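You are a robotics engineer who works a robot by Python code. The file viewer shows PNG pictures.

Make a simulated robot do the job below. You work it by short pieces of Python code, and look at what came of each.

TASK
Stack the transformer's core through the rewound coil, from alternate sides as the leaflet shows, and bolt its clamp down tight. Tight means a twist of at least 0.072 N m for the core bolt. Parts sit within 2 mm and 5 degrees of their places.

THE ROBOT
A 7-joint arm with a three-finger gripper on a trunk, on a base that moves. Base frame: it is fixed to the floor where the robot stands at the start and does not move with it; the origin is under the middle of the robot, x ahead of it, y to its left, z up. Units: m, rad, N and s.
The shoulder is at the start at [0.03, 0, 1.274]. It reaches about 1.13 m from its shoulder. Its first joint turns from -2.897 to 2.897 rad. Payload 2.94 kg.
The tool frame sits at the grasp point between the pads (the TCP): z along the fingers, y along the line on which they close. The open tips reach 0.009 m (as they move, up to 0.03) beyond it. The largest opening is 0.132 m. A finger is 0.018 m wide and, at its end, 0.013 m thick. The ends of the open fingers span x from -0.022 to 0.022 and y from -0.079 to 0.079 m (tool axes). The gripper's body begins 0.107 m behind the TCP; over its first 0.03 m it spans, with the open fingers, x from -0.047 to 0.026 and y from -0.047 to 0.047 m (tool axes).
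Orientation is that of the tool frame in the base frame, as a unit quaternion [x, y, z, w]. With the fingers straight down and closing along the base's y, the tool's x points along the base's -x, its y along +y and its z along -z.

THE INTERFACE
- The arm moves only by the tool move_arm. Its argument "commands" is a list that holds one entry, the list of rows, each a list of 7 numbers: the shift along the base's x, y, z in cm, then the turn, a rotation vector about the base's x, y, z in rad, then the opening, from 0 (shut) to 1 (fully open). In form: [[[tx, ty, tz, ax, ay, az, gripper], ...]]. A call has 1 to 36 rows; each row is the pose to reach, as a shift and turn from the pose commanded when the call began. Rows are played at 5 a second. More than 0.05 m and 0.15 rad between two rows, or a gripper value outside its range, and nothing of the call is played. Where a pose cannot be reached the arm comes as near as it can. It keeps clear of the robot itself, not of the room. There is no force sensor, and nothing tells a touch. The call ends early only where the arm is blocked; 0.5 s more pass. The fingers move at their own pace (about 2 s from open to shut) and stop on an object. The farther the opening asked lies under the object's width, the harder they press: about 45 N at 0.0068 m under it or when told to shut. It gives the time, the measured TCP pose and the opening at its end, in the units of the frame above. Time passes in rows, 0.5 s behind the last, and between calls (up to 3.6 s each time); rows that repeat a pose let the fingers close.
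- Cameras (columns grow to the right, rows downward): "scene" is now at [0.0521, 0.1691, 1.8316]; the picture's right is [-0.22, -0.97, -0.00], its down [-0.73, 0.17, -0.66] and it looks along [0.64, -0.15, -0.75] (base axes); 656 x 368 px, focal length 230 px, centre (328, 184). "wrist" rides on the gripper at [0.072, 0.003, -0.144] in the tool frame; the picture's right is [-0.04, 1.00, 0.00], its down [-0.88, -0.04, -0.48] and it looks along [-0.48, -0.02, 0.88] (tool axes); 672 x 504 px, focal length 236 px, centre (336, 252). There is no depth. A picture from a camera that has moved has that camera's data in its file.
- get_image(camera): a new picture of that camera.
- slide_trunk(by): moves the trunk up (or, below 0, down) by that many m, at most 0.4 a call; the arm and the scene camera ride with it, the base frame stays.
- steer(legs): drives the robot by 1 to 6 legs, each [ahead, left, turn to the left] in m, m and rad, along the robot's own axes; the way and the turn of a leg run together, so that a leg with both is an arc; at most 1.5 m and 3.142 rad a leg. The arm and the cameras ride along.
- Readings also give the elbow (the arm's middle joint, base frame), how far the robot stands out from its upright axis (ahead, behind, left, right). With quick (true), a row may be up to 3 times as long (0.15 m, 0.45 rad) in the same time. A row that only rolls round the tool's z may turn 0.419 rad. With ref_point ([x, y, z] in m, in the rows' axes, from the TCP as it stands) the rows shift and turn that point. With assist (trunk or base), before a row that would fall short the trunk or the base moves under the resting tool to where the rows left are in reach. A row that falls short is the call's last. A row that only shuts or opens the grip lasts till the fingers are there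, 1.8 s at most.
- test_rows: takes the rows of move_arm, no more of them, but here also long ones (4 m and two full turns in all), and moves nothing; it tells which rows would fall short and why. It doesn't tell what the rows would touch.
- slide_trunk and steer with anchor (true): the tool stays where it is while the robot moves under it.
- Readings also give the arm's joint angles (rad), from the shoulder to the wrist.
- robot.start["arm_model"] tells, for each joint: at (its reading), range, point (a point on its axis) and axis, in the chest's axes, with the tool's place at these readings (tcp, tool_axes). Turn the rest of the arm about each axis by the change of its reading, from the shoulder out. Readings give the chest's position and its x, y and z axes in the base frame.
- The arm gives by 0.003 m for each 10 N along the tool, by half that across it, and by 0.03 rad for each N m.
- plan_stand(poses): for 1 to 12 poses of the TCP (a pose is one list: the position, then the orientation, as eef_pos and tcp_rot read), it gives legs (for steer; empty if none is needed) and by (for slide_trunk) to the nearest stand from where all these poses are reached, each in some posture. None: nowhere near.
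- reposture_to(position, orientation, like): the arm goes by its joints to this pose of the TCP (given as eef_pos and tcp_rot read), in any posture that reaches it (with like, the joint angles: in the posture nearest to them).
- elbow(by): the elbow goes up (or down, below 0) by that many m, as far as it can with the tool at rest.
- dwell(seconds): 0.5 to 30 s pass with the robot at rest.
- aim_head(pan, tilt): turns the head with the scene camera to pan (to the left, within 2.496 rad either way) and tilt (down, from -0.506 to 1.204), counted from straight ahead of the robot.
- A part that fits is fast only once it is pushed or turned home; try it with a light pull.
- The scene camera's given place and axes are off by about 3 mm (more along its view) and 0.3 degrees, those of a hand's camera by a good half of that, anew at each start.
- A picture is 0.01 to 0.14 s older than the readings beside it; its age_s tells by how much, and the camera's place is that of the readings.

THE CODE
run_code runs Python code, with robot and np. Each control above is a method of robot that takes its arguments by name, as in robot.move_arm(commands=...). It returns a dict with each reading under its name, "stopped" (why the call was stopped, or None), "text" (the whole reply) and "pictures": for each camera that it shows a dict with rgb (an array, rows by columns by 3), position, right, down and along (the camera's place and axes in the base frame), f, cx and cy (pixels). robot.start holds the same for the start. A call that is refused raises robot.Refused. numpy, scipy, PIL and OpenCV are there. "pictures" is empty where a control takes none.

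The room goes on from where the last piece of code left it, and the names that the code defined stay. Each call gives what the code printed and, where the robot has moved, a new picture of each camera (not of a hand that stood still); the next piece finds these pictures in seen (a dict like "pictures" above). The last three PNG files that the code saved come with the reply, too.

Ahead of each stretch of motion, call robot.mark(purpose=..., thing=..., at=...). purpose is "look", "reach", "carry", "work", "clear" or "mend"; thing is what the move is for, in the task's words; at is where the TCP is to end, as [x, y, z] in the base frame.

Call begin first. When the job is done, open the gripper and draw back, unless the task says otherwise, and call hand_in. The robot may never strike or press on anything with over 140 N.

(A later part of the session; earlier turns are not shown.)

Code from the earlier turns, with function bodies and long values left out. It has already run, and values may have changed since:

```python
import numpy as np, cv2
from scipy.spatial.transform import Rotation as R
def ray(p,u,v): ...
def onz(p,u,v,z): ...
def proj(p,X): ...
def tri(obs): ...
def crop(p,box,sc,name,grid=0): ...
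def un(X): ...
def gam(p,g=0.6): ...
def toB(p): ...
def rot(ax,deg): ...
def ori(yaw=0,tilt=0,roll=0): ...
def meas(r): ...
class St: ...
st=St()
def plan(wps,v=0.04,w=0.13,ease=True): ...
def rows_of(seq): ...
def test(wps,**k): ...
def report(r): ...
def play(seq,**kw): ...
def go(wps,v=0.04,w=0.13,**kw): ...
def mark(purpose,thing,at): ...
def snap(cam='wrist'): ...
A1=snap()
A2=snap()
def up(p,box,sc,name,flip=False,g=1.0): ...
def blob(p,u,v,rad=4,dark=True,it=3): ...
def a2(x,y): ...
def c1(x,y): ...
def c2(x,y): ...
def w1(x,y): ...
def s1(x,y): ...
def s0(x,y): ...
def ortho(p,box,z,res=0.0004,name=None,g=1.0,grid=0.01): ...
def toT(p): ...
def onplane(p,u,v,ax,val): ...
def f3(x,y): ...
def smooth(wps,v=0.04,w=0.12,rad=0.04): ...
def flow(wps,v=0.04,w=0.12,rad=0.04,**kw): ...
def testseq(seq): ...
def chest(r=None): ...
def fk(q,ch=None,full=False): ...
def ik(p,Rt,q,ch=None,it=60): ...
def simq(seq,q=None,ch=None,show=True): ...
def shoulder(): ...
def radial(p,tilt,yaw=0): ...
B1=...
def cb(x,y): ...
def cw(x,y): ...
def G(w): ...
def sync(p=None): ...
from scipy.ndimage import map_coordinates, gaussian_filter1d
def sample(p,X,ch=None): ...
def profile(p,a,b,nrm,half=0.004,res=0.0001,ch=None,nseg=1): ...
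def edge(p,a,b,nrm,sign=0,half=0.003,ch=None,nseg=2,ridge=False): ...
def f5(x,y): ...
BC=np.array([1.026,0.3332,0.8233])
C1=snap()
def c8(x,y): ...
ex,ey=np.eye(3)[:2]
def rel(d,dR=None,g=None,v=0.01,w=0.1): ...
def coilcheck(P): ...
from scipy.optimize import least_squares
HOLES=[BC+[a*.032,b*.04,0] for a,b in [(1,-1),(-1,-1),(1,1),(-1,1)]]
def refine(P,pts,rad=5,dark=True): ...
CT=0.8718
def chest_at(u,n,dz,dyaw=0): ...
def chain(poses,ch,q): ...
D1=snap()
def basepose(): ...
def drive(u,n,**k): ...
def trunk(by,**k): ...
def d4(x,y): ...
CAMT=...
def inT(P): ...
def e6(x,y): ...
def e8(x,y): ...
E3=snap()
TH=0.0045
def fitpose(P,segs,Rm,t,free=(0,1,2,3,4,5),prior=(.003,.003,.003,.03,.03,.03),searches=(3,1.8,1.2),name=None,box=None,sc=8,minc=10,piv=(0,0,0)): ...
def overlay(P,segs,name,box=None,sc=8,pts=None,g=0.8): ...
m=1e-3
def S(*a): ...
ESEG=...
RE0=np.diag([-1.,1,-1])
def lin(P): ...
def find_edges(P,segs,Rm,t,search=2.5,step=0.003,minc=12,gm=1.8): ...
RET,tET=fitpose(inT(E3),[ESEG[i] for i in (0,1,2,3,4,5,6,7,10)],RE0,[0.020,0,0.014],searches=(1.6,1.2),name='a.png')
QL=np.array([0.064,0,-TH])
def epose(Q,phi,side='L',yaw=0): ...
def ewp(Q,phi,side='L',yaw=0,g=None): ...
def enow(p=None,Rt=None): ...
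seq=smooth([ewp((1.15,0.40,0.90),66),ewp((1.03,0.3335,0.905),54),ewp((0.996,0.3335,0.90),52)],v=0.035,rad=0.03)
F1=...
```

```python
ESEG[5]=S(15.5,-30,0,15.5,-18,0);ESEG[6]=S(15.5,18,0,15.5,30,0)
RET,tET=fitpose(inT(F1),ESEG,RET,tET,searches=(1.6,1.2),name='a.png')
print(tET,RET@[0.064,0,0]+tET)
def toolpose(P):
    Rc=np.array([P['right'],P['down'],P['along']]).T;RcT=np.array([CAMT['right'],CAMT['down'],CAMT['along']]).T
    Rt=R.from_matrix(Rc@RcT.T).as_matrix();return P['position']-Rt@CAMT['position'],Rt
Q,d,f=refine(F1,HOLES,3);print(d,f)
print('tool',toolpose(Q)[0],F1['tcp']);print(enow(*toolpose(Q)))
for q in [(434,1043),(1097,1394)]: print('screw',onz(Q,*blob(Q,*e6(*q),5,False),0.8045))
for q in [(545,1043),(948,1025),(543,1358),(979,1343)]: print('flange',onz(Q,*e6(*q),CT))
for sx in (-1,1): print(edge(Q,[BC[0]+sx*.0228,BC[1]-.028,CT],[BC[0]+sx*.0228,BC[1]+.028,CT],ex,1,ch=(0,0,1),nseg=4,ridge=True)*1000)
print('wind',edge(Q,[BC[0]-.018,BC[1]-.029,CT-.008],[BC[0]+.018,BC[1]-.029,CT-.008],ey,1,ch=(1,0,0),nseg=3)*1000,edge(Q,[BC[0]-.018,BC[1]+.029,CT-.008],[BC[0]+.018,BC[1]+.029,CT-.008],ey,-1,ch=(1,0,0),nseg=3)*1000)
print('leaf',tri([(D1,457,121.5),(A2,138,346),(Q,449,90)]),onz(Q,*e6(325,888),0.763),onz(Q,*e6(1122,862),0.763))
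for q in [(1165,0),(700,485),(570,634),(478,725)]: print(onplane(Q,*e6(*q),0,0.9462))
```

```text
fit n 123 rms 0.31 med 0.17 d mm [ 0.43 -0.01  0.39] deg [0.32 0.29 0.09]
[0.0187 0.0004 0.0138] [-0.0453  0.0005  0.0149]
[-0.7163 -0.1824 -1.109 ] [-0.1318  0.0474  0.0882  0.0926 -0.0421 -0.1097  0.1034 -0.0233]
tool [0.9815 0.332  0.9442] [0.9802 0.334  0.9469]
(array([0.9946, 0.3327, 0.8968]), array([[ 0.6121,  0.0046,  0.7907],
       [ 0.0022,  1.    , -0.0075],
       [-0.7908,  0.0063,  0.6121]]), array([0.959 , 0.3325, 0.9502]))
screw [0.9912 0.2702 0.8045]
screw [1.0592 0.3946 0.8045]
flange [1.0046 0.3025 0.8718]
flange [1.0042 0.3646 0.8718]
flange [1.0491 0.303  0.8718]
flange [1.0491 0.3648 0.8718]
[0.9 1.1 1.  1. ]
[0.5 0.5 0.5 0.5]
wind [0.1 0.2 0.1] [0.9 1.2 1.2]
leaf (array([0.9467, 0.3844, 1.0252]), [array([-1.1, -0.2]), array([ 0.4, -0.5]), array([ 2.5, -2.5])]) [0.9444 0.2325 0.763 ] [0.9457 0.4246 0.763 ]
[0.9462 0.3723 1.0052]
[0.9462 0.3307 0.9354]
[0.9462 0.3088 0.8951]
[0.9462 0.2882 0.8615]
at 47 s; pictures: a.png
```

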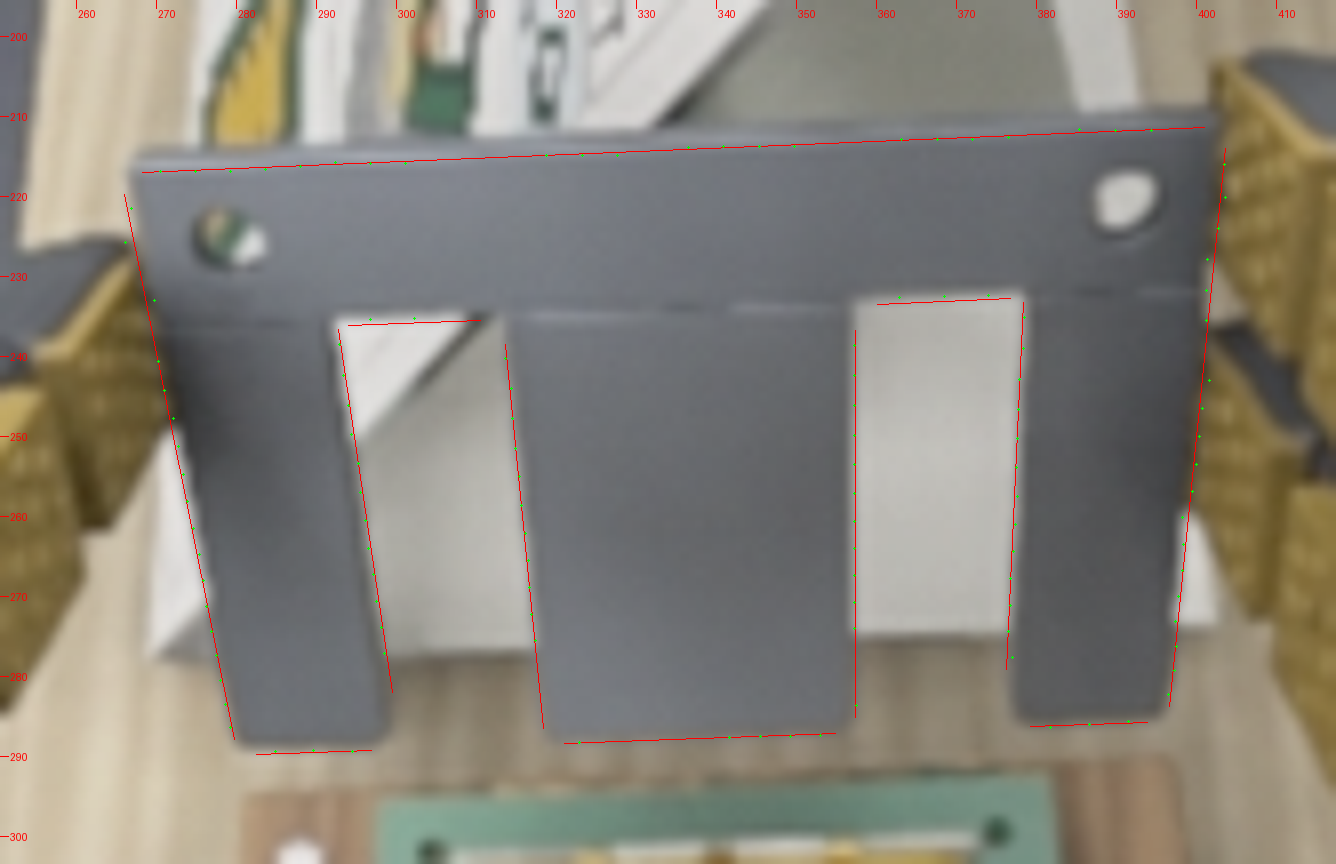

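```python
SCREWS=[np.array([0.9912,0.2702,0.8045]),np.array([1.0592,0.3946,0.8045])]
CC=np.array([1.0267,0.3337])
def reg(Q):
    st.p,st.R=toolpose(Q)
def boxpts(x,y,z,n=4): return np.array(np.meshgrid(np.linspace(*x,n),np.linspace(*y,n),np.linspace(*z,n+3))).reshape(3,-1).T
def ext(w): return 0.030-(0.105-np.sqrt(0.105**2-(w/2-0.003)**2))
def toolpts(w):
    e=ext(w);h=w/2
    d=dict(single=np.vstack([boxpts((-.009,.009),(-h-.013,-h),(e-.025,e)),boxpts((-.012,.012),(-h-.02,-h),(e-.095,e-.025))]),
           pair=np.vstack([boxpts((-.022,.022),(h,h+.013),(e-.025,e)),boxpts((-.025,.025),(h,h+.02),(e-.095,e-.025))]),
           palm=boxpts((-.047,.026),(-.047,.047),(-.18,-.107),6),
           wrist=np.array([[.045*np.cos(a),.045*np.sin(a),z] for a in np.linspace(0,6.28,16) for z in np.linspace(-.32,-.18,8)]),
           cam=boxpts((.06,.09),(-.009,.017),(-.17,-.137)))
    return d
def dbox(X,lo,hi):
    q=np.maximum(np.array(lo)-X,X-np.array(hi));return np.linalg.norm(np.maximum(q,0),axis=1)+np.minimum(q.max(1),0)
LB0=np.array([0,0.2325,0.763]);LBd=np.array([0,0.3844-0.2325,1.0252-0.763]);LBl=np.linalg.norm(LBd);LBd/=LBl;LBn=np.array([0,-LBd[2],LBd[1]])
def dleaf(X):
    Y=np.stack([X[:,0],(X-LB0)@LBd,(X-LB0)@LBn],1);return dbox(Y,(0.519,0,-0.004),(0.9462,LBl,0.0))
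def clear(seq,w=0.096,withE=True,obs=None):
    worst={}
    for p,Rt,g in seq:
        d=toolpts(w)
        if withE: d['E']=boxpts((0,.064),(-.048,.048),(-TH,0),14)@RET.T+tET
        for k,X in d.items():
            Xw=X@Rt.T+p
            cand={'leaf':dleaf(Xw).min()}
            if k!='E': cand['coil']=dbox(Xw,(1.003,0.302,0.81),(1.051,0.365,0.879)).min()
            for nm,(lo,hi) in (obs or {}).items(): cand[nm]=dbox(Xw,lo,hi).min()
            for o,v in cand.items(): worst[k+'-'+o]=min(worst.get(k+'-'+o,1),v)
    print({k:round(v*1000,1) for k,v in worst.items() if v<0.025})
reg(Q)
seq=plan([ewp((0.9965,0.3337,0.868),49),ewp((0.9975,0.3337,0.838),45)],v=0.012)
clear(seq);play(seq)
P=snap();Q,d,f=refine(P,[HOLES[0],HOLES[2]],3);print(d,f,enow(*toolpose(Q)))
crop(P,(246,190,436,390),6,'a.png',10)
```

```text
{'single-leaf': np.float64(16.0), 'single-coil': np.float64(19.1), 'pair-coil': np.float64(16.2), 'E-leaf': np.float64(6.1)}
t 49.8 tcp [0.9792 0.3331 0.8845] err mm [ 0.8 -0.2  1.1] rot err deg [ 0.03 -0.15  0.35] w 0.0961 q [-0.014, 0.079, 0.672, 2.129, 1.29, 0.808, 0.361] stop None
[-1.0518  0.3592 -3.0795] [ 0.0036  0.1632 -0.0036 -0.1618] (array([0.999 , 0.3323, 0.8369]), array([[ 0.7077, -0.0068,  0.7065],
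       [ 0.0058,  1.    ,  0.0038],
       [-0.7065,  0.0014,  0.7077]]), array([0.9569, 0.3319, 0.8853]))
at 50 s; pictures: scene, wrist, a.png
```

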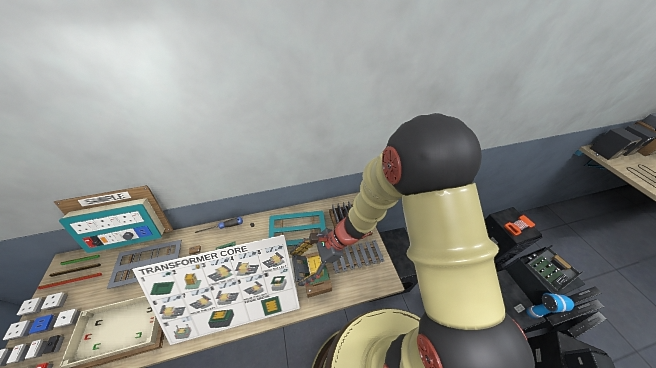

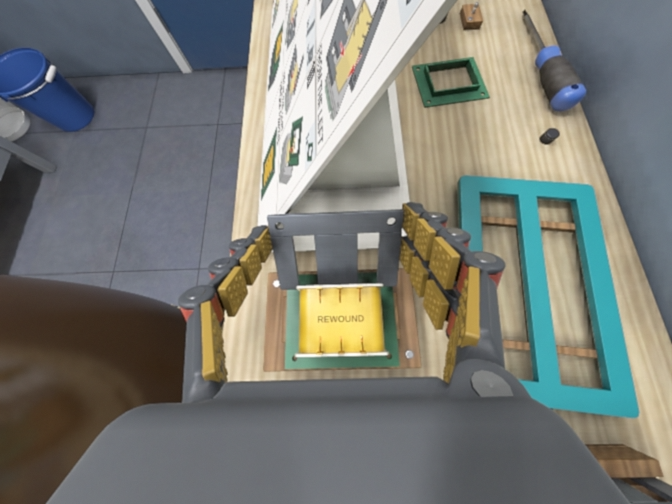

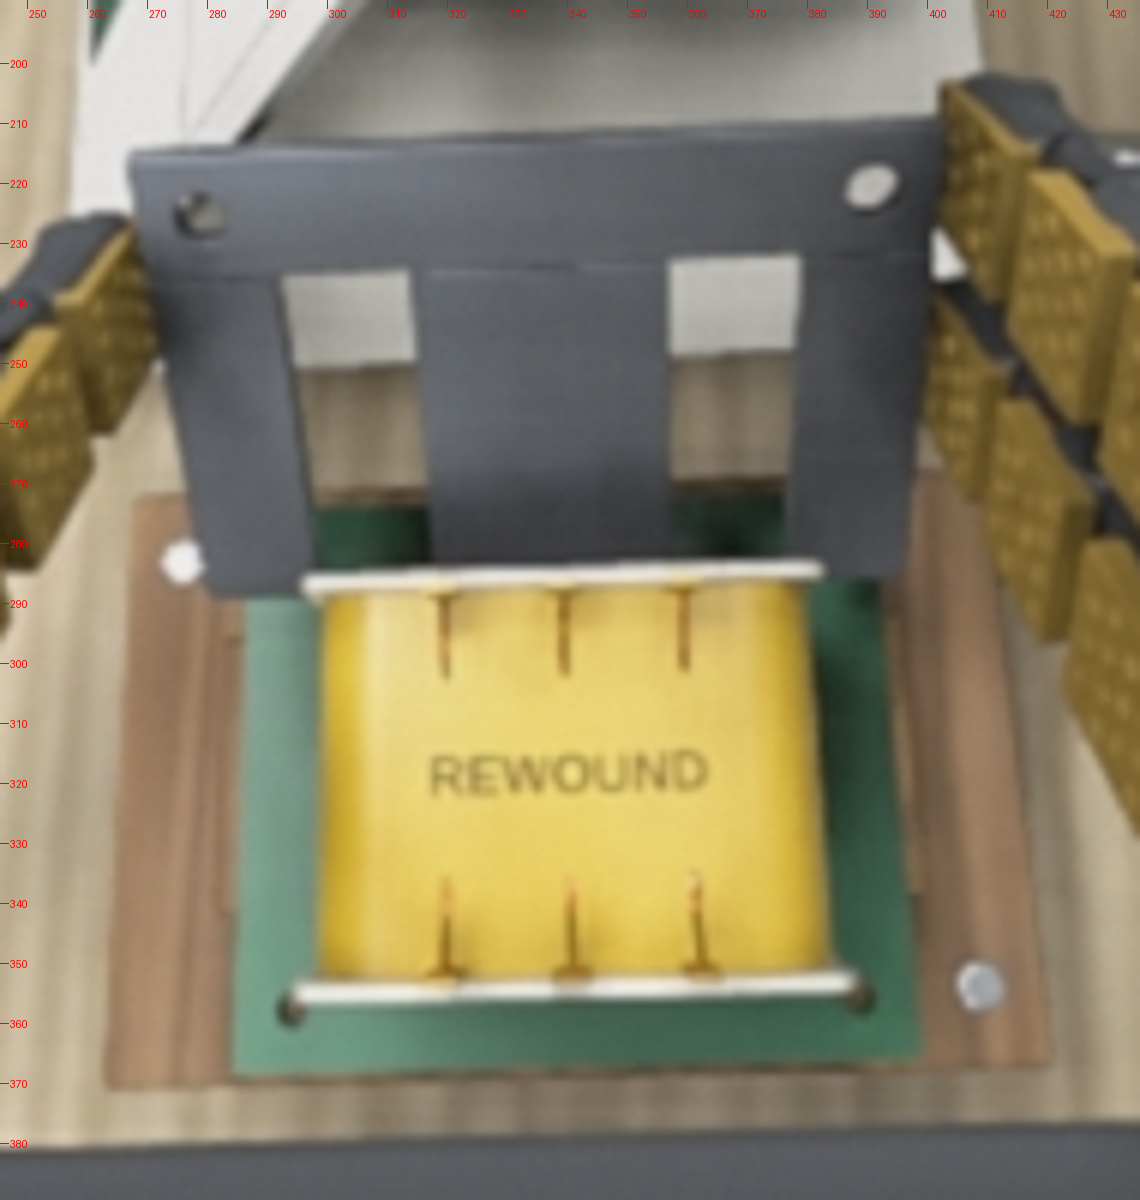

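```python
QF,_,_=refine(F1,HOLES,3)
def seg(a,b): return (np.array(a,float),np.array(b,float))
def meas_seg(P,sg_,axis):
    ob=find_edges(P,[sg_],np.eye(3),np.zeros(3),2.5,minc=6)
    X=np.array([onz(P,*o[1],sg_[0][2]) for o in ob]);return np.median(X[:,axis]).round(4),X[:,axis].std().round(4),len(X)
zb=BC[2];zj=0.8045
print('base n',meas_seg(QF,seg((.99,.2852,zb),(1.06,.2852,zb)),1),meas_seg(QF,seg((.99,.3812,zb),(1.06,.3812,zb)),1),'u',meas_seg(QF,seg((.986,.29,zb),(.986,.378,zb)),0),meas_seg(QF,seg((1.066,.29,zb),(1.066,.378,zb)),0))
print('jig n',meas_seg(QF,seg((.985,.262,zj),(1.065,.262,zj)),1),meas_seg(QF,seg((.985,.4035,zj),(1.065,.4035,zj)),1),'u',meas_seg(QF,seg((.981,.264,zj),(.981,.28,zj)),0),meas_seg(QF,seg((.981,.39,zj),(.981,.402,zj)),0),meas_seg(QF,seg((1.071,.264,zj),(1.071,.28,zj)),0))
print(tri([(QF,*blob(QF,*e6(434,1043),5,False)),(A1,*blob(A1,421.3,178.3,5,False)),(A2,*blob(A2,104,123.2,6,False))]))
```

```text
base n (np.float64(0.2852), np.float64(0.0002), 23) (np.float64(0.3813), np.float64(0.0011), 23) u (np.float64(0.9859), np.float64(0.0012), 29) (np.float64(1.066), np.float64(0.0001), 29)
jig n (np.float64(0.261), np.float64(0.0002), 26) (np.float64(0.4033), np.float64(0.001), 23) u (np.float64(0.9796), np.float64(0.0002), 5) (np.float64(0.9791), np.float64(0.0003), 4) (np.float64(1.0728), np.float64(0.0001), 5)
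(array([0.9919, 0.2703, 0.8059]), [array([-0.2,  0.4]), array([ 0.2, -0.6]), array([0.9, 0.9])])
at 50 s; pictures: none, as the robot has not moved
```

```python
zj=0.8053
jn0=meas_seg(QF,seg((.985,.262,zj),(1.065,.262,zj)),1)[0];jn1=meas_seg(QF,seg((.985,.4035,zj),(1.065,.4035,zj)),1)[0];ju0=meas_seg(QF,seg((.981,.264,zj),(.981,.28,zj)),0)[0];ju1=meas_seg(QF,seg((1.071,.264,zj),(1.071,.28,zj)),0)[0]
print(jn0,jn1,ju0,ju1)
SCREWS=[onz(QF,*blob(QF,*e6(*q),5,False),0.806) for q in [(434,1043),(1097,1394)]]
JSEG=[seg((.983,jn0,zj),(1.069,jn0,zj)),seg((.983,jn1,zj),(1.069,jn1,zj)),seg((ju0,.264,zj),(ju0,.277,zj)),seg((ju0,.39,zj),(ju0,.401,zj)),seg((ju1,.264,zj),(ju1,.277,zj)),seg((ju1,.39,zj),(ju1,.401,zj))]
def rectseg(u0,u1,n0,n1,z,which='NFLR',ins=0.002):
    d=dict(N=seg((u0+ins,n0,z),(u1-ins,n0,z)),F=seg((u0+ins,n1,z),(u1-ins,n1,z)),L=seg((u0,n0+ins,z),(u0,n1-ins,z)),R=seg((u1,n0+ins,z),(u1,n1-ins,z)))
    return [d[k] for k in which]
def BSEG(which='NFLR',z=None): return rectseg(.986,1.066,.2852,.3812,BC[2] if z is None else z,which)
def register(P,segs,free=(0,1,2),name=None,searches=(3.5,1.8,1.2),box=None,sc=6):
    segs=[(a-BC,b-BC) for a,b in segs]
    R1,t1=fitpose(P,segs,np.eye(3),BC,free=free,prior=(.002,.002,.002,.002,.002,.002),searches=searches,name=name,box=box,sc=sc,minc=6)
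    Q=dict(P);Q['position']=R1.T@(P['position']-t1)+BC
    for k in ('right','down','along'): Q[k]=R1.T@P[k]
    return Q
def eshow(Q):
    q,RE,bk=enow(*toolpose(Q))
    print('tip',q,'back',bk,'phi %.2f yaw %.2f roll %.2f'%(np.degrees(np.arcsin(-RE[2,0])),np.degrees(np.arctan2(-RE[0,1],RE[1,1])),np.degrees(np.arcsin(RE[2,1]))))
Q=register(P,JSEG+BSEG('NFR'),free=(0,1,2,5),name='a.png');eshow(Q)
for sx in (-1,1): print(edge(Q,[BC[0]+sx*.0228,BC[1]-.028,CT],[BC[0]+sx*.0228,BC[1]+.028,CT],ex,1,ch=(0,0,1),nseg=4,ridge=True)*1000)
print('wind',edge(Q,[BC[0]-.018,BC[1]-.029,CT-.008],[BC[0]+.018,BC[1]-.029,CT-.008],ey,1,ch=(1,0,0),nseg=3)*1000,edge(Q,[BC[0]-.018,BC[1]+.029,CT-.008],[BC[0]+.018,BC[1]+.029,CT-.008],ey,-1,ch=(1,0,0),nseg=3)*1000)
```

```text
0.2612 0.4032 0.9797 1.0728
fit n 112 rms 0.18 med 0.11 d mm [ 2.58 -0.52  0.18] deg [0.   0.   0.13]
tip [0.9975 0.3325 0.8398] back [0.9554 0.3323 0.8882] phi 44.95 yaw 0.25 roll 0.08
[-0.7 -0.7 -0.6 -0.7]
[-1.2 -1.2 -1.1 -1.1]
wind [ 0.2  0.2 -0. ] [1.4 1.4 1.3]
at 50 s; pictures: a.png
```

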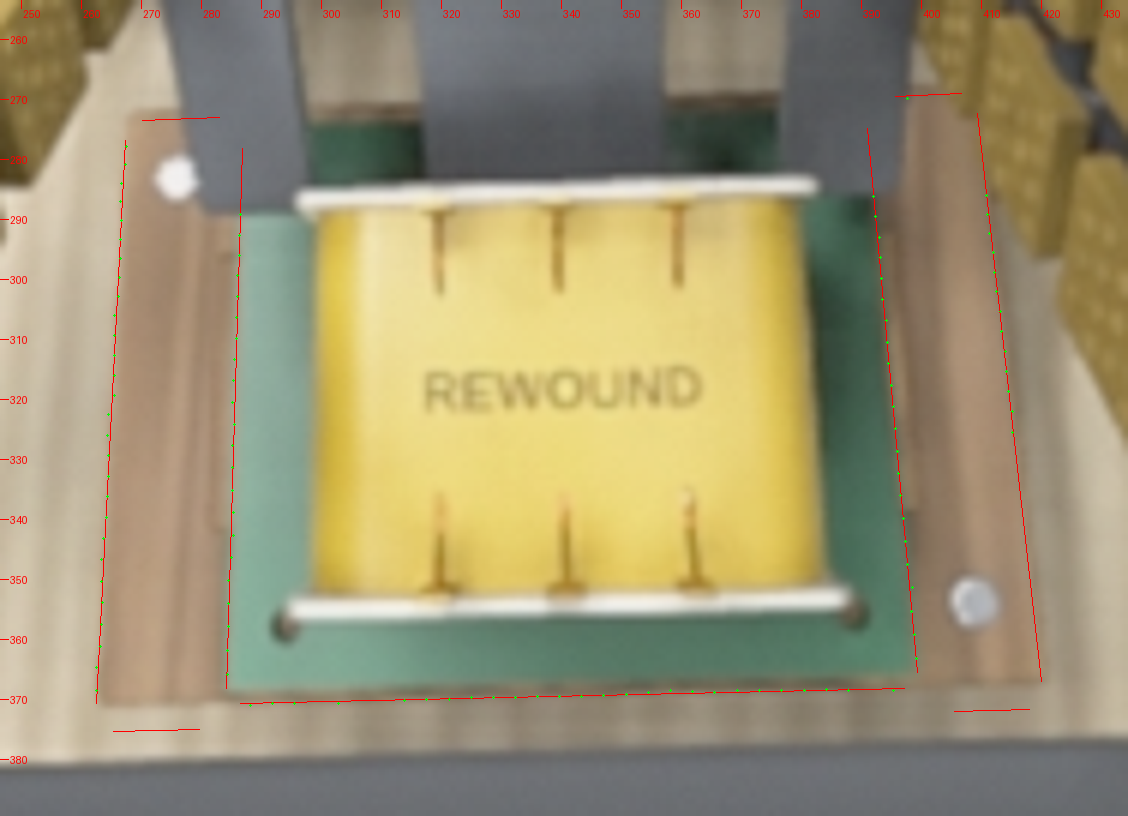

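```python
ju1=1.0715
JSEG[4]=seg((ju1,.264,zj),(ju1,.277,zj));JSEG[5]=seg((ju1,.39,zj),(ju1,.401,zj))
def pre(P,which=(0,1)):
    d=np.mean([SCREWS[i]-onz(P,*blob(P,*proj(P,SCREWS[i]),6,False),0.806) for i in which],0)
    Q=dict(P);Q['position']=P['position']+d;print('pre',d*1000);return Q
def coilpos(Q):
    a=[edge(Q,[BC[0]+sx*.0228,BC[1]-.028,CT],[BC[0]+sx*.0228,BC[1]+.028,CT],ex,1,ch=(0,0,1),nseg=4,ridge=True)*1000 for sx in (-1,1)]
    b=[edge(Q,[BC[0]-.018,BC[1]+sy*.029,CT-.008],[BC[0]+.018,BC[1]+sy*.029,CT-.008],ey,-sy,ch=(1,0,0),nseg=3)*1000 for sy in (-1,1)]
    print('coil du',a,'dn',b)
Q=register(pre(P,(1,)),JSEG+BSEG('NFR'),free=(0,1,2,5),name='a.png',searches=(1.5,1.2));eshow(Q);coilpos(Q)
```

```text
pre [-0.9322  0.633   0.    ]
fit n 116 rms 0.19 med 0.11 d mm [-0.1   0.11  0.28] deg [0.   0.   0.11]
tip [0.9993 0.3325 0.8397] back [0.9571 0.3322 0.8881] phi 44.95 yaw 0.27 roll 0.08
coil du [array([1.1, 1. , 1.2, 1.1]), array([0.5, 0.6, 0.6, 0.6])] dn [array([ 0.2,  0.2, -0. ]), array([1.3, 1.4, 1.3])]
at 50 s; pictures: a.png
```

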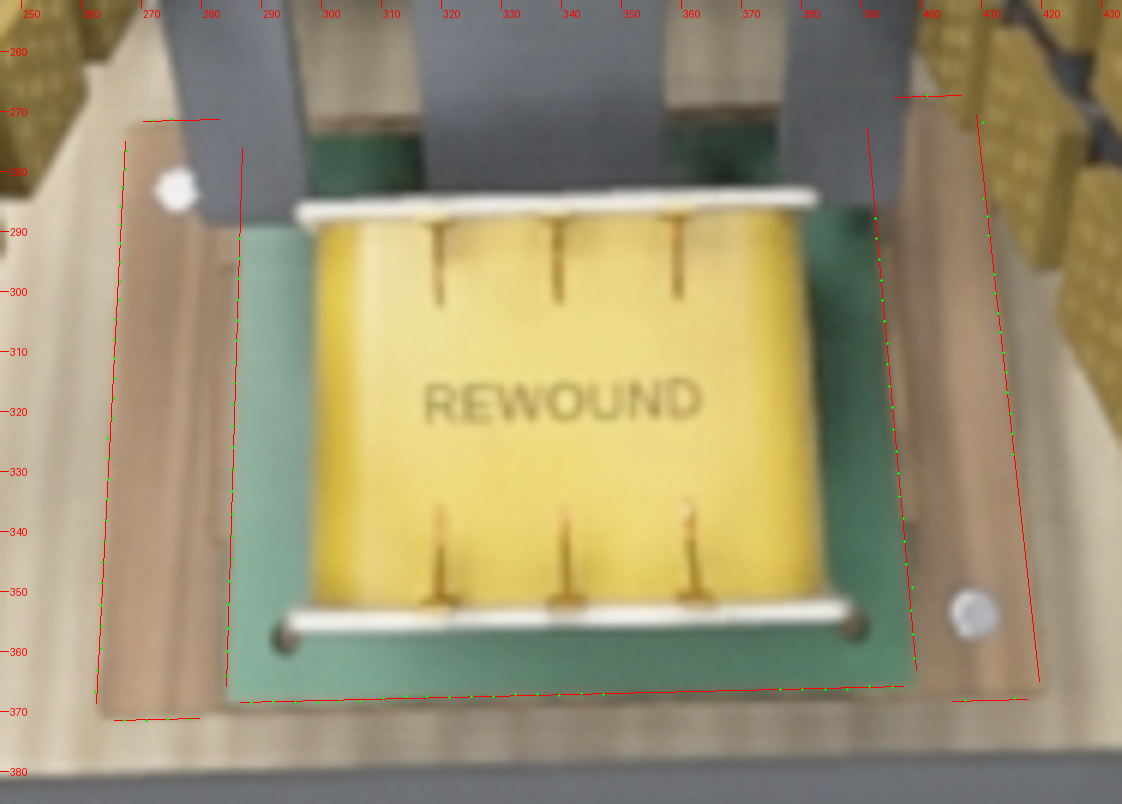

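```python
reg(Q)
seq=plan([ewp((0.9993,0.3337,0.838),44),ewp((1.006,0.3337,0.834),35),ewp((1.017,0.3337,0.830),22)],v=0.004,w=0.05)
clear(seq);play(seq)
P=snap();Q=register(pre(P,(1,)),JSEG+BSEG('NFR'),free=(0,1,2,5),name='a.png',searches=(1.5,1.2),box=(246,190,436,380));eshow(Q);coilpos(Q)
R_,t_=fitpose(inT(P),ESEG[:7]+ESEG[10:],RET,tET,searches=(1.6,1.2))
```

```text
{'single-leaf': np.float64(15.3), 'single-coil': np.float64(17.2), 'pair-coil': np.float64(16.2), 'E-leaf': np.float64(7.1)}
t 52.2 tcp [0.9806 0.3343 0.8632] err mm [-1.1  1.  -1.1] rot err deg [-0.12 -0.03 -0.19] w 0.0961 q [-0.262, 0.12, 0.473, 2.225, 1.012, 0.424, 0.852] stop None
pre [-1.1347 -0.7407  0.    ]
fit n 77 rms 0.41 med 0.20 d mm [-0.23  0.29  1.21] deg [ 0.    0.   -0.06]
tip [1.0171 0.3332 0.8296] back [0.9594 0.3334 0.8577] phi 21.96 yaw -0.13 roll -0.21
coil du [array([1.3, 1.2, 1.2, 1.1]), array([0.7, 0.9, 3. , 3. ])] dn [array([-0.3, -0.2, -0.2]), array([1. , 1. , 1.1])]
fit n 70 rms 0.41 med 0.19 d mm [-0.16 -0.42 -1.91] deg [ 1.69 -3.53  0.63]
at 52 s; pictures: scene, wrist, a.png
```

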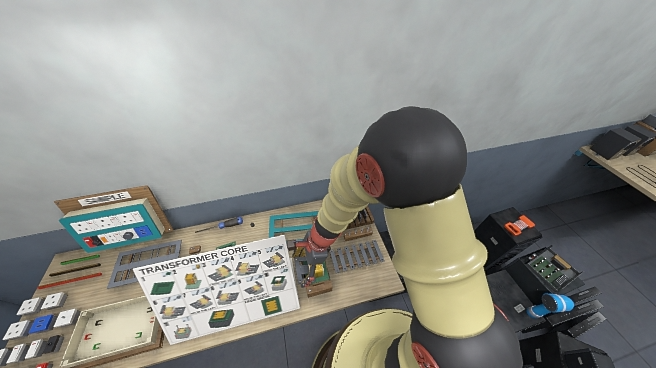

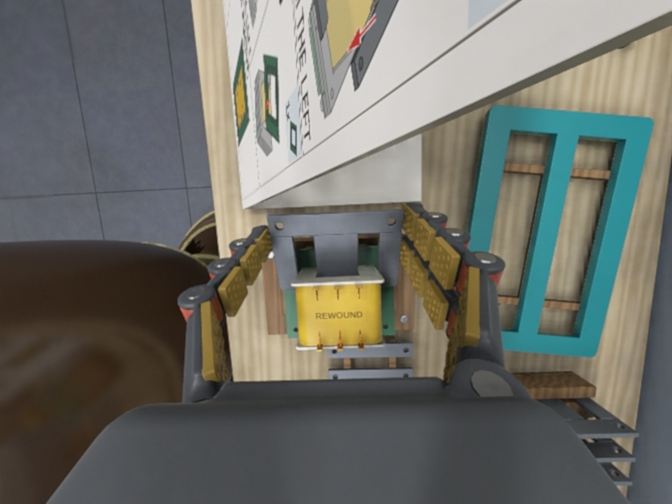

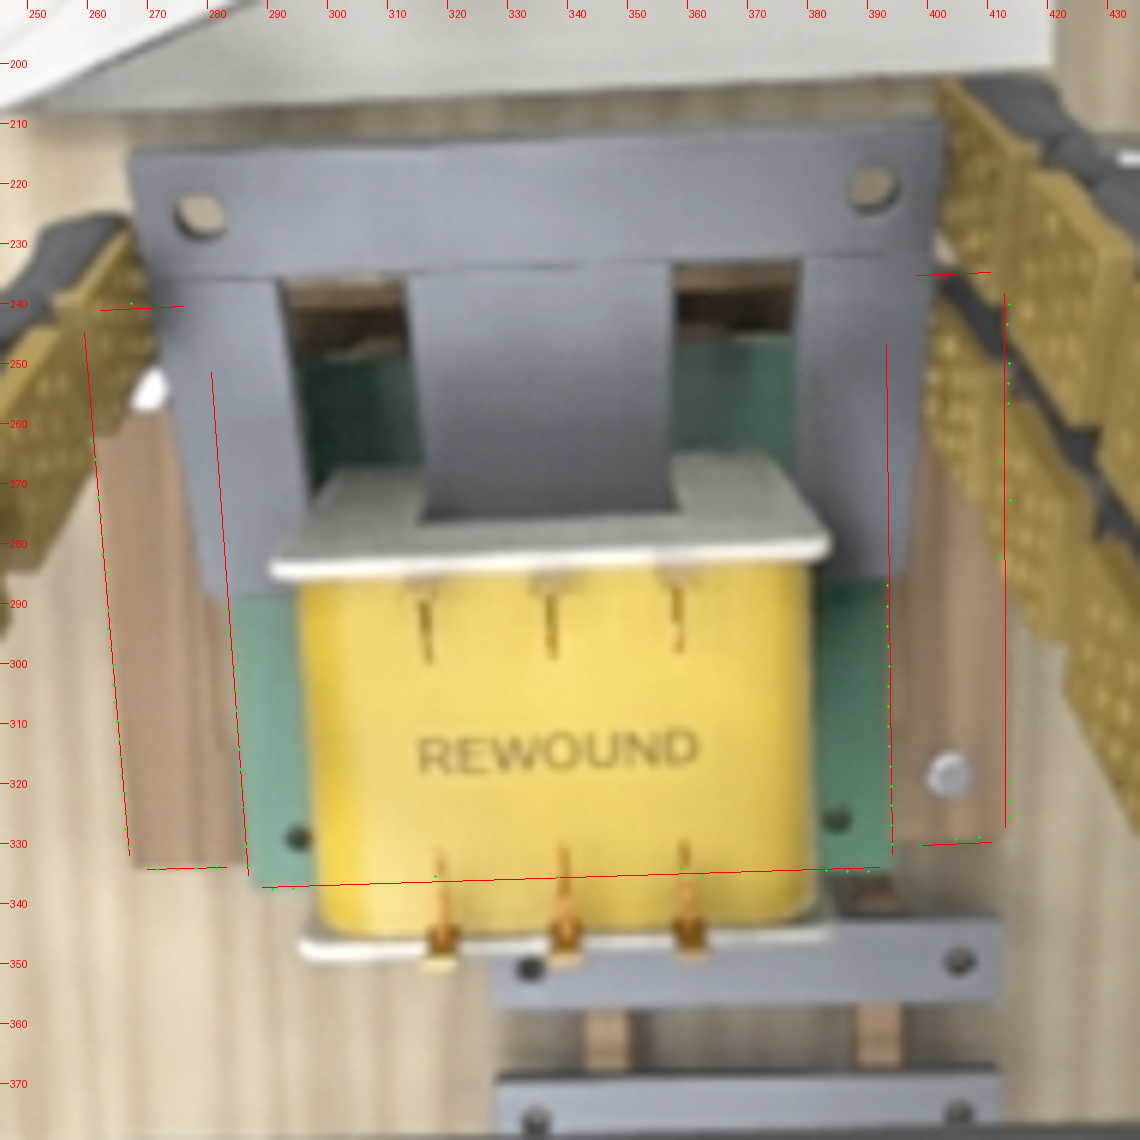

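```python
Q,d,f=refine(P,[HOLES[0],HOLES[2]],4);print(d,f);eshow(Q)
reg(Q)
seq=plan([ewp((1.032,0.3334,0.827),13),ewp((1.048,0.3332,0.8252),5)],v=0.005,w=0.05)
clear(seq);play(seq)
P=snap();crop(P,(246,190,436,380),6,'a.png',10)
```

```text
[-1.6363 -0.9449 -0.875 ] [ 0.0005  0.0134 -0.0004 -0.0133]
tip [1.0164 0.3333 0.8299] back [0.9587 0.3336 0.858 ] phi 21.96 yaw -0.20 roll -0.21
{'single-leaf': np.float64(22.5), 'single-coil': np.float64(17.0), 'pair-coil': np.float64(15.7), 'cam-leaf': np.float64(11.9), 'E-leaf': np.float64(13.8)}
t 54.0 tcp [1.004  0.3348 0.8482] err mm [-0.2  2.1  0.5] rot err deg [ 0.18 -0.12  0.19] w 0.0961 q [-0.403, 0.312, 0.18, 2.353, 0.241, 0.272, 1.709] stop None
at 54 s; pictures: scene, wrist, a.png
```

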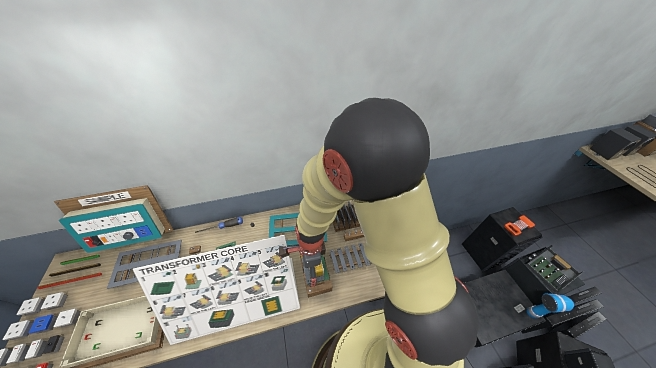

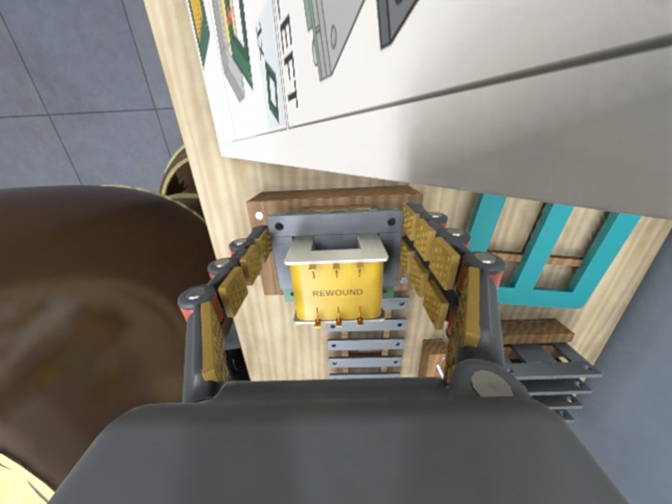

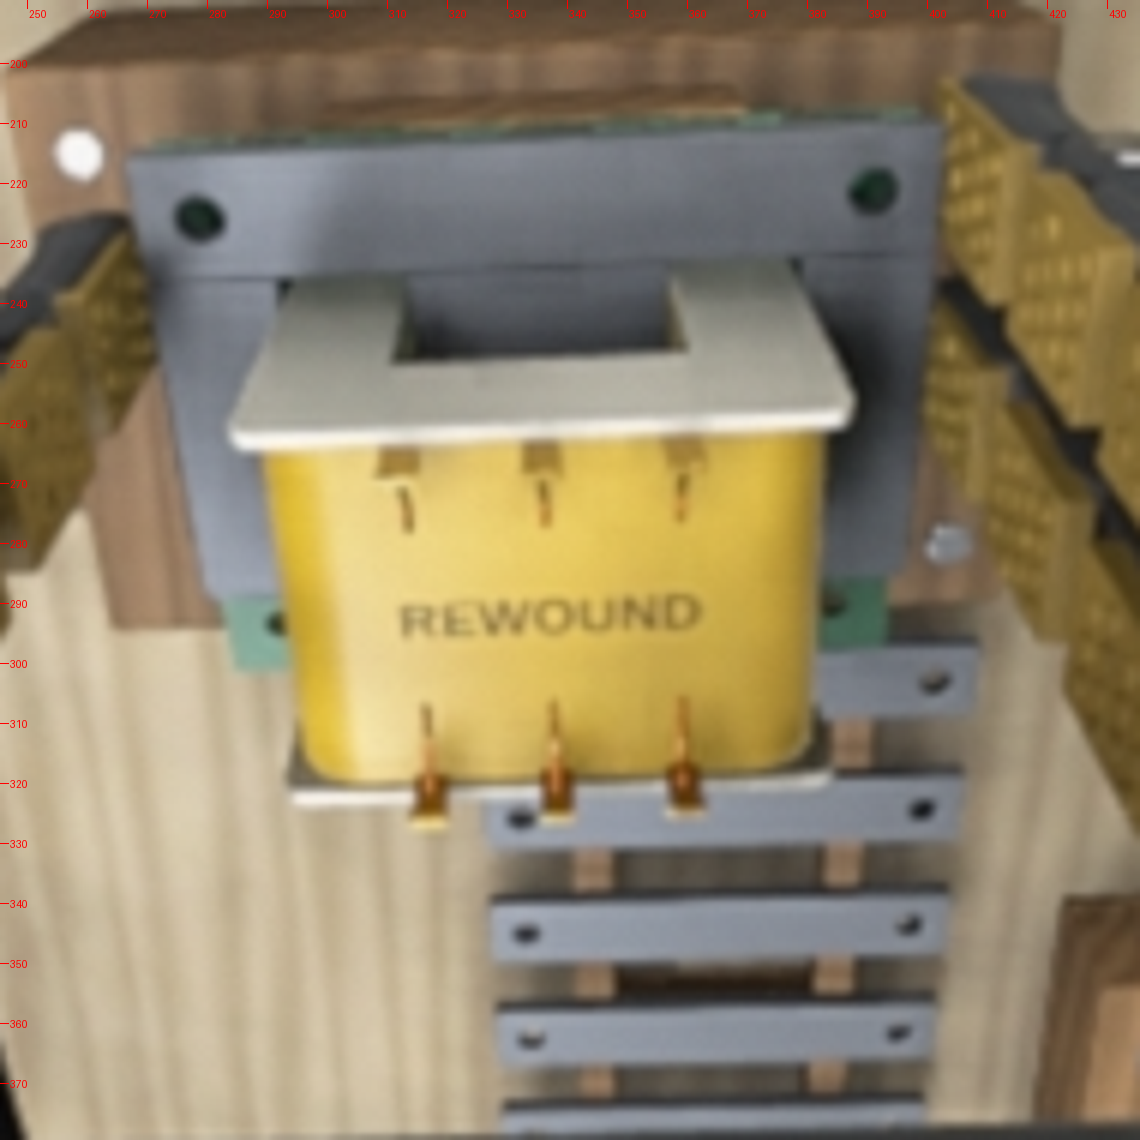

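```python
MASK=None
def hullmask(P,sets,grow=2):
    M=np.zeros(P['rgb'].shape[:2],np.uint8)
    for X in sets:
        z=(X-P['position'])@P['along']; X=X[z>0.02]
        if len(X)<3: continue
        cv2.fillConvexPoly(M,cv2.convexHull(np.clip(proj(P,X),-2000,2000).round().astype(np.int32)),1)
    return cv2.dilate(M,np.ones((2*grow+1,2*grow+1),np.uint8))
def occl(P,held=None,extra=(),coil=True):
    p,Rt=toolpose(P);d=toolpts(P['w'])
    sets=[d[k]@Rt.T+p for k in ('single','pair')]
    if held is not None: sets.append(held@Rt.T+p)
    if coil: sets.append(boxpts((1.003,1.050),(.3025,.365),(.8233,CT),2))
    M=hullmask(P,sets+list(extra));M[376:]=1;return M
_fe2=find_edges
def find_edges(P,segs,Rm,t,search=2.5,step=0.003,minc=12,gm=1.8):
    ob=_fe2(P,segs,Rm,t,search,step,minc,gm);M=P.get('mask')
    if M is None: return ob
    def ok(uv):
        x,y=int(round(uv[0])),int(round(uv[1]));return 0<=x<M.shape[1] and 0<=y<M.shape[0] and not M[y,x]
    return [o for o in ob if ok(o[1])]
def Eheld(): return boxpts((0,.064),(-.048,.048),(-TH,0),2)@RET.T+tET
JSEG=rectseg(ju0,ju1,jn0,jn1,zj)
def regE(P,screws=(0,1),top=None,name='a.png',held=True,extra=()):
    Q=pre(P,screws) if screws else dict(P)
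    blk=boxpts((.986,1.066),(.2852,.3812),(.8213,top or .8233),2)
    Q['mask']=occl(Q,Eheld() if held is True else held,[blk,boxpts((.979,1.073),(.313,.353),(.805,.818),2),boxpts((1.008,1.044),(.278,.388),(.805,.818),2)]+list(extra))
    Q=register(Q,JSEG,free=(0,1,2,5),name=name,searches=(1.8,1.2),box=(226,170,456,380),sc=5);Q.pop('mask');return Q
Q=regE(P);eshow(Q)
print([onz(Q,*blob(Q,*proj(Q,x),6,False),0.806)-x for x in SCREWS])
print(meas_seg(Q,seg((.986,.29,zb),(.986,.378,zb)),0),meas_seg(Q,seg((1.066,.287,zb),(1.066,.297,zb)),0))
```

```text
pre [-1.3755 -0.3989  0.    ]
fit n 47 rms 0.34 med 0.21 d mm [-0.46 -0.61 -0.91] deg [0.   0.   0.24]
tip [1.0482 0.3341 0.8286] back [0.9848 0.3342 0.8388] phi 5.10 yaw -0.17 roll 0.25
[array([ 0.0002, -0.0001,  0.    ]), array([0.0015, 0.0012, 0.    ])]
(np.float64(0.9876), np.float64(0.0013), 8) (np.float64(1.0673), np.float64(0.0001), 2)
at 54 s; pictures: a.png
```

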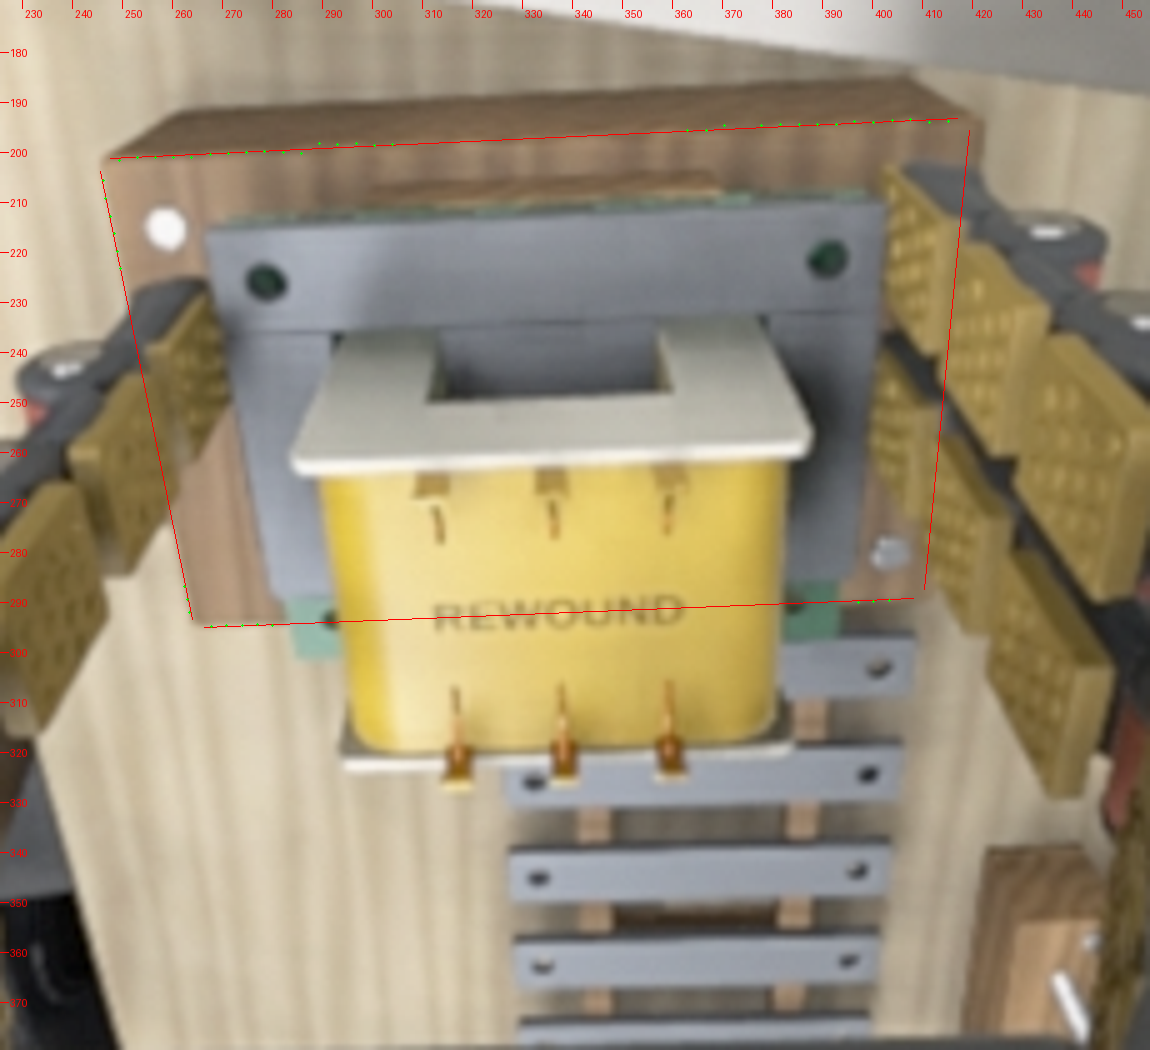

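```python
regd=[refine(F1,HOLES,3)[0],refine(D1,HOLES,2)[0],refine(A1,HOLES,3)[0],refine(B1,HOLES[2:],3)[0],refine(C1,HOLES[:2],5)[0],refine(A2,HOLES[:3],3)[0]]
vis=[(0,1,2,4,5),(0,1,3)]
for i in (0,1):
    X,e=tri([(regd[k],*blob(regd[k],*proj(regd[k],SCREWS[i]),5 if k!=1 else 4,False)) for k in vis[i]]);print(X,e)
    if i==0: SCREWS[0]=X
SCREWS[1]=onz(regd[0],*blob(regd[0],*proj(regd[0],SCREWS[1]),5,False),SCREWS[0][2]);print(SCREWS)
Q,d,f=refine(P,SCREWS,6,False);print(d,f);eshow(Q)
print(meas_seg(Q,seg((1.066,.287,zb),(1.066,.297,zb)),0),meas_seg(Q,seg((1.066,.371,zb),(1.066,.380,zb)),0),meas_seg(Q,seg((1.056,.2852,zb),(1.065,.2852,zb)),1),meas_seg(Q,seg((1.056,.3812,zb),(1.065,.3812,zb)),1))
```

```text
[0.9919 0.2705 0.806 ] [array([-0.1,  0.4]), array([0. , 0.2]), array([ 0.2, -0.4]), array([ 0.1, -0.6]), array([1., 1.])]
[1.0592 0.3943 0.8064] [array([0.2, 0.1]), array([0.2, 0.3]), array([ 0.1, -0.8])]
[array([0.9919, 0.2705, 0.806 ]), array([1.0591, 0.3942, 0.806 ])]
[-0.3797 -0.5017 -1.6363] [-0.0873  0.1955  0.0988 -0.2211]
tip [1.0487 0.3335 0.8261] back [0.9854 0.3333 0.8363] phi 5.10 yaw 0.07 roll 0.25
(np.float64(1.0661), np.float64(0.0), 2) (np.float64(1.0665), np.float64(0.0003), 3) (np.float64(0.2854), np.float64(0.0002), 2) (np.float64(0.3811), np.float64(0.0001), 2)
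at 54 s; pictures: none, as the robot has not moved
```

```python
reg(Q)
seq=plan([ewp((1.0499,0.3332,0.8238),2.5)],v=0.002,w=0.025)
clear(seq);play(seq)
P=snap();Q,d,f=refine(P,SCREWS,6,False);print(d,f);eshow(Q)
crop(P,(246,190,436,380),6,'a.png',10)
```

```text
{'single-coil': np.float64(17.1), 'pair-coil': np.float64(15.7), 'cam-leaf': np.float64(8.9)}
t 54.9 tcp [1.0032 0.3344 0.8451] err mm [-2.   1.7  0.7] rot err deg [ 0.08 -0.16  0.11] w 0.0961 q [-0.435, 0.333, 0.164, 2.347, 0.084, 0.284, 1.894] stop None
[-0.6464  0.5486 -0.7298] [-0.0374  0.085   0.0428 -0.0973]
tip [1.0495 0.3333 0.825 ] back [0.9858 0.3332 0.8322] phi 2.42 yaw 0.07 roll -0.12
at 55 s; pictures: scene, wrist, a.png
```

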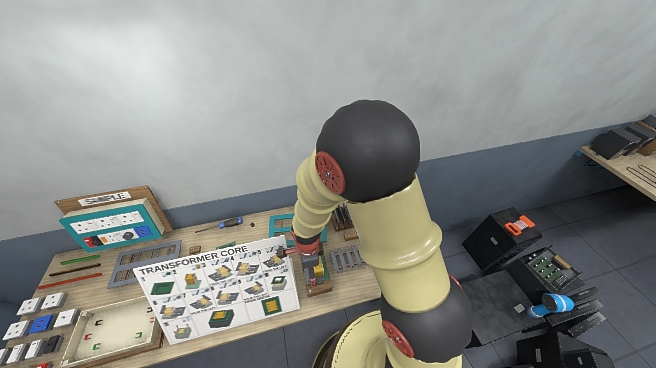

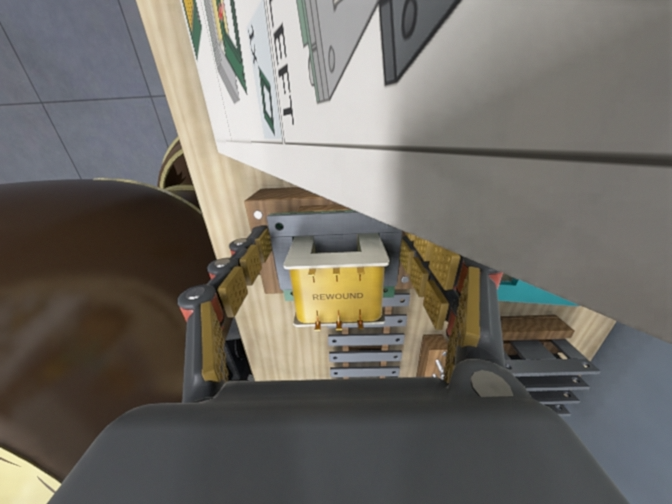

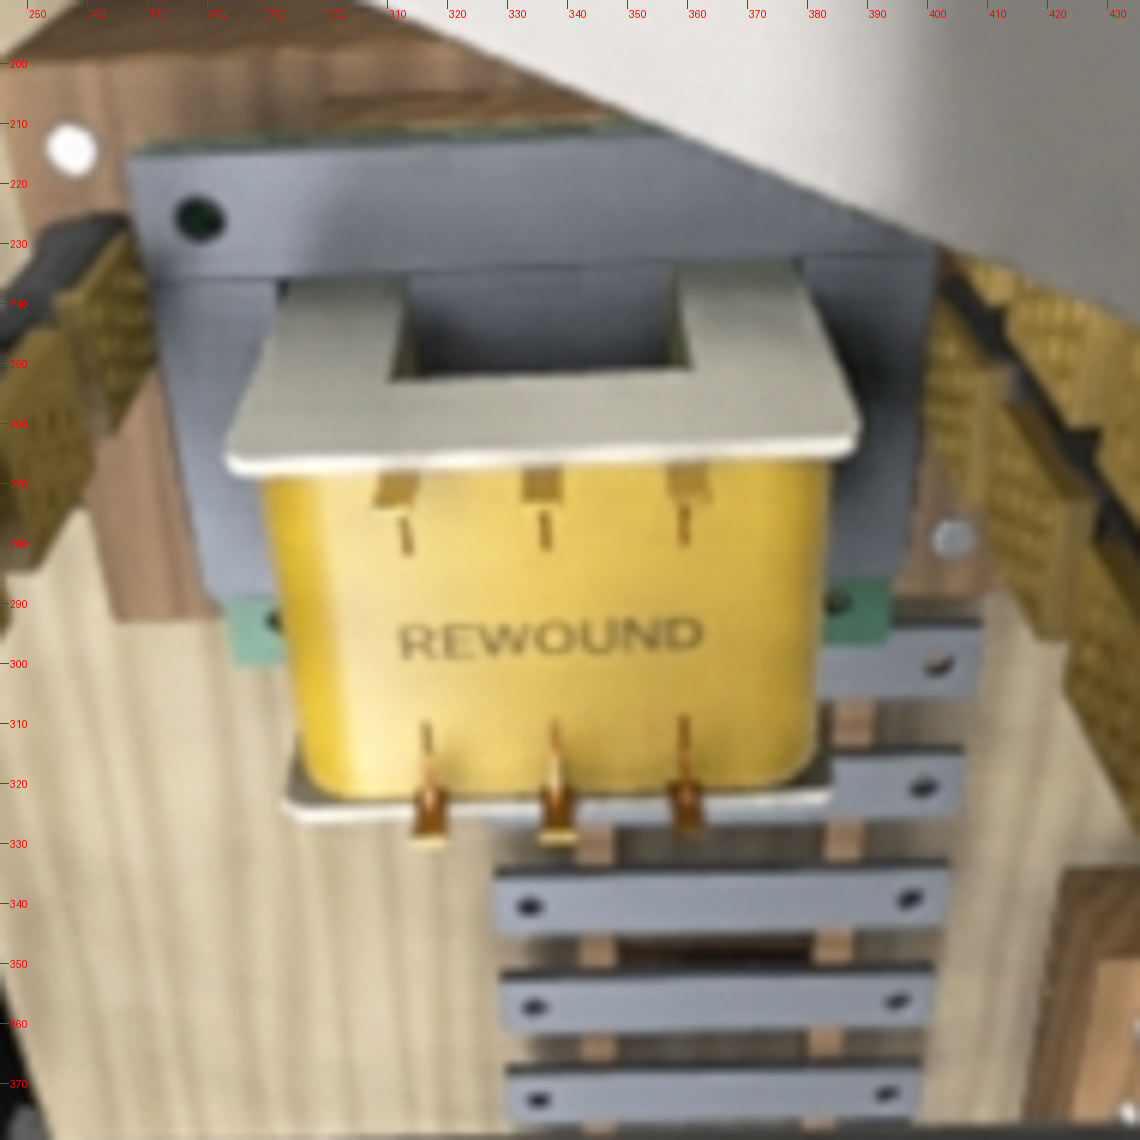

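```python
reg(Q)
mark("clear","E lamination",(1.02,0.333,0.88))
go([(st.p+[0.0002,0,-0.0008],None,None),(None,None,G(0.106))])
mark("reach","I lamination",(1.109,0.365,0.79))
flow([((1.012,0.3332,0.875),ori(-90),G(0.106)),((1.095,0.34,0.885),ori(-90),G(0.106))],v=0.03,rad=0.02)
P=snap();crop(P,(216,100,456,300),6,'a.png',10)
```

```text
t 55.8 tcp [1.0029 0.3349 0.8451] err mm [-2.1  2.1  0.4] rot err deg [ 0.09 -0.11  0.15] w 0.1056 q [-0.433, 0.339, 0.166, 2.344, 0.082, 0.283, 1.892] stop None
t 57.1 tcp [1.0936 0.3407 0.8845] err mm [-1.4  0.7 -0.5] rot err deg [0.12 0.39 0.05] w 0.1056 q [-0.209, 0.22, 0.143, 2.4, 0.012, 0.374, 1.738] stop None
at 57 s; pictures: scene, wrist, a.png
```

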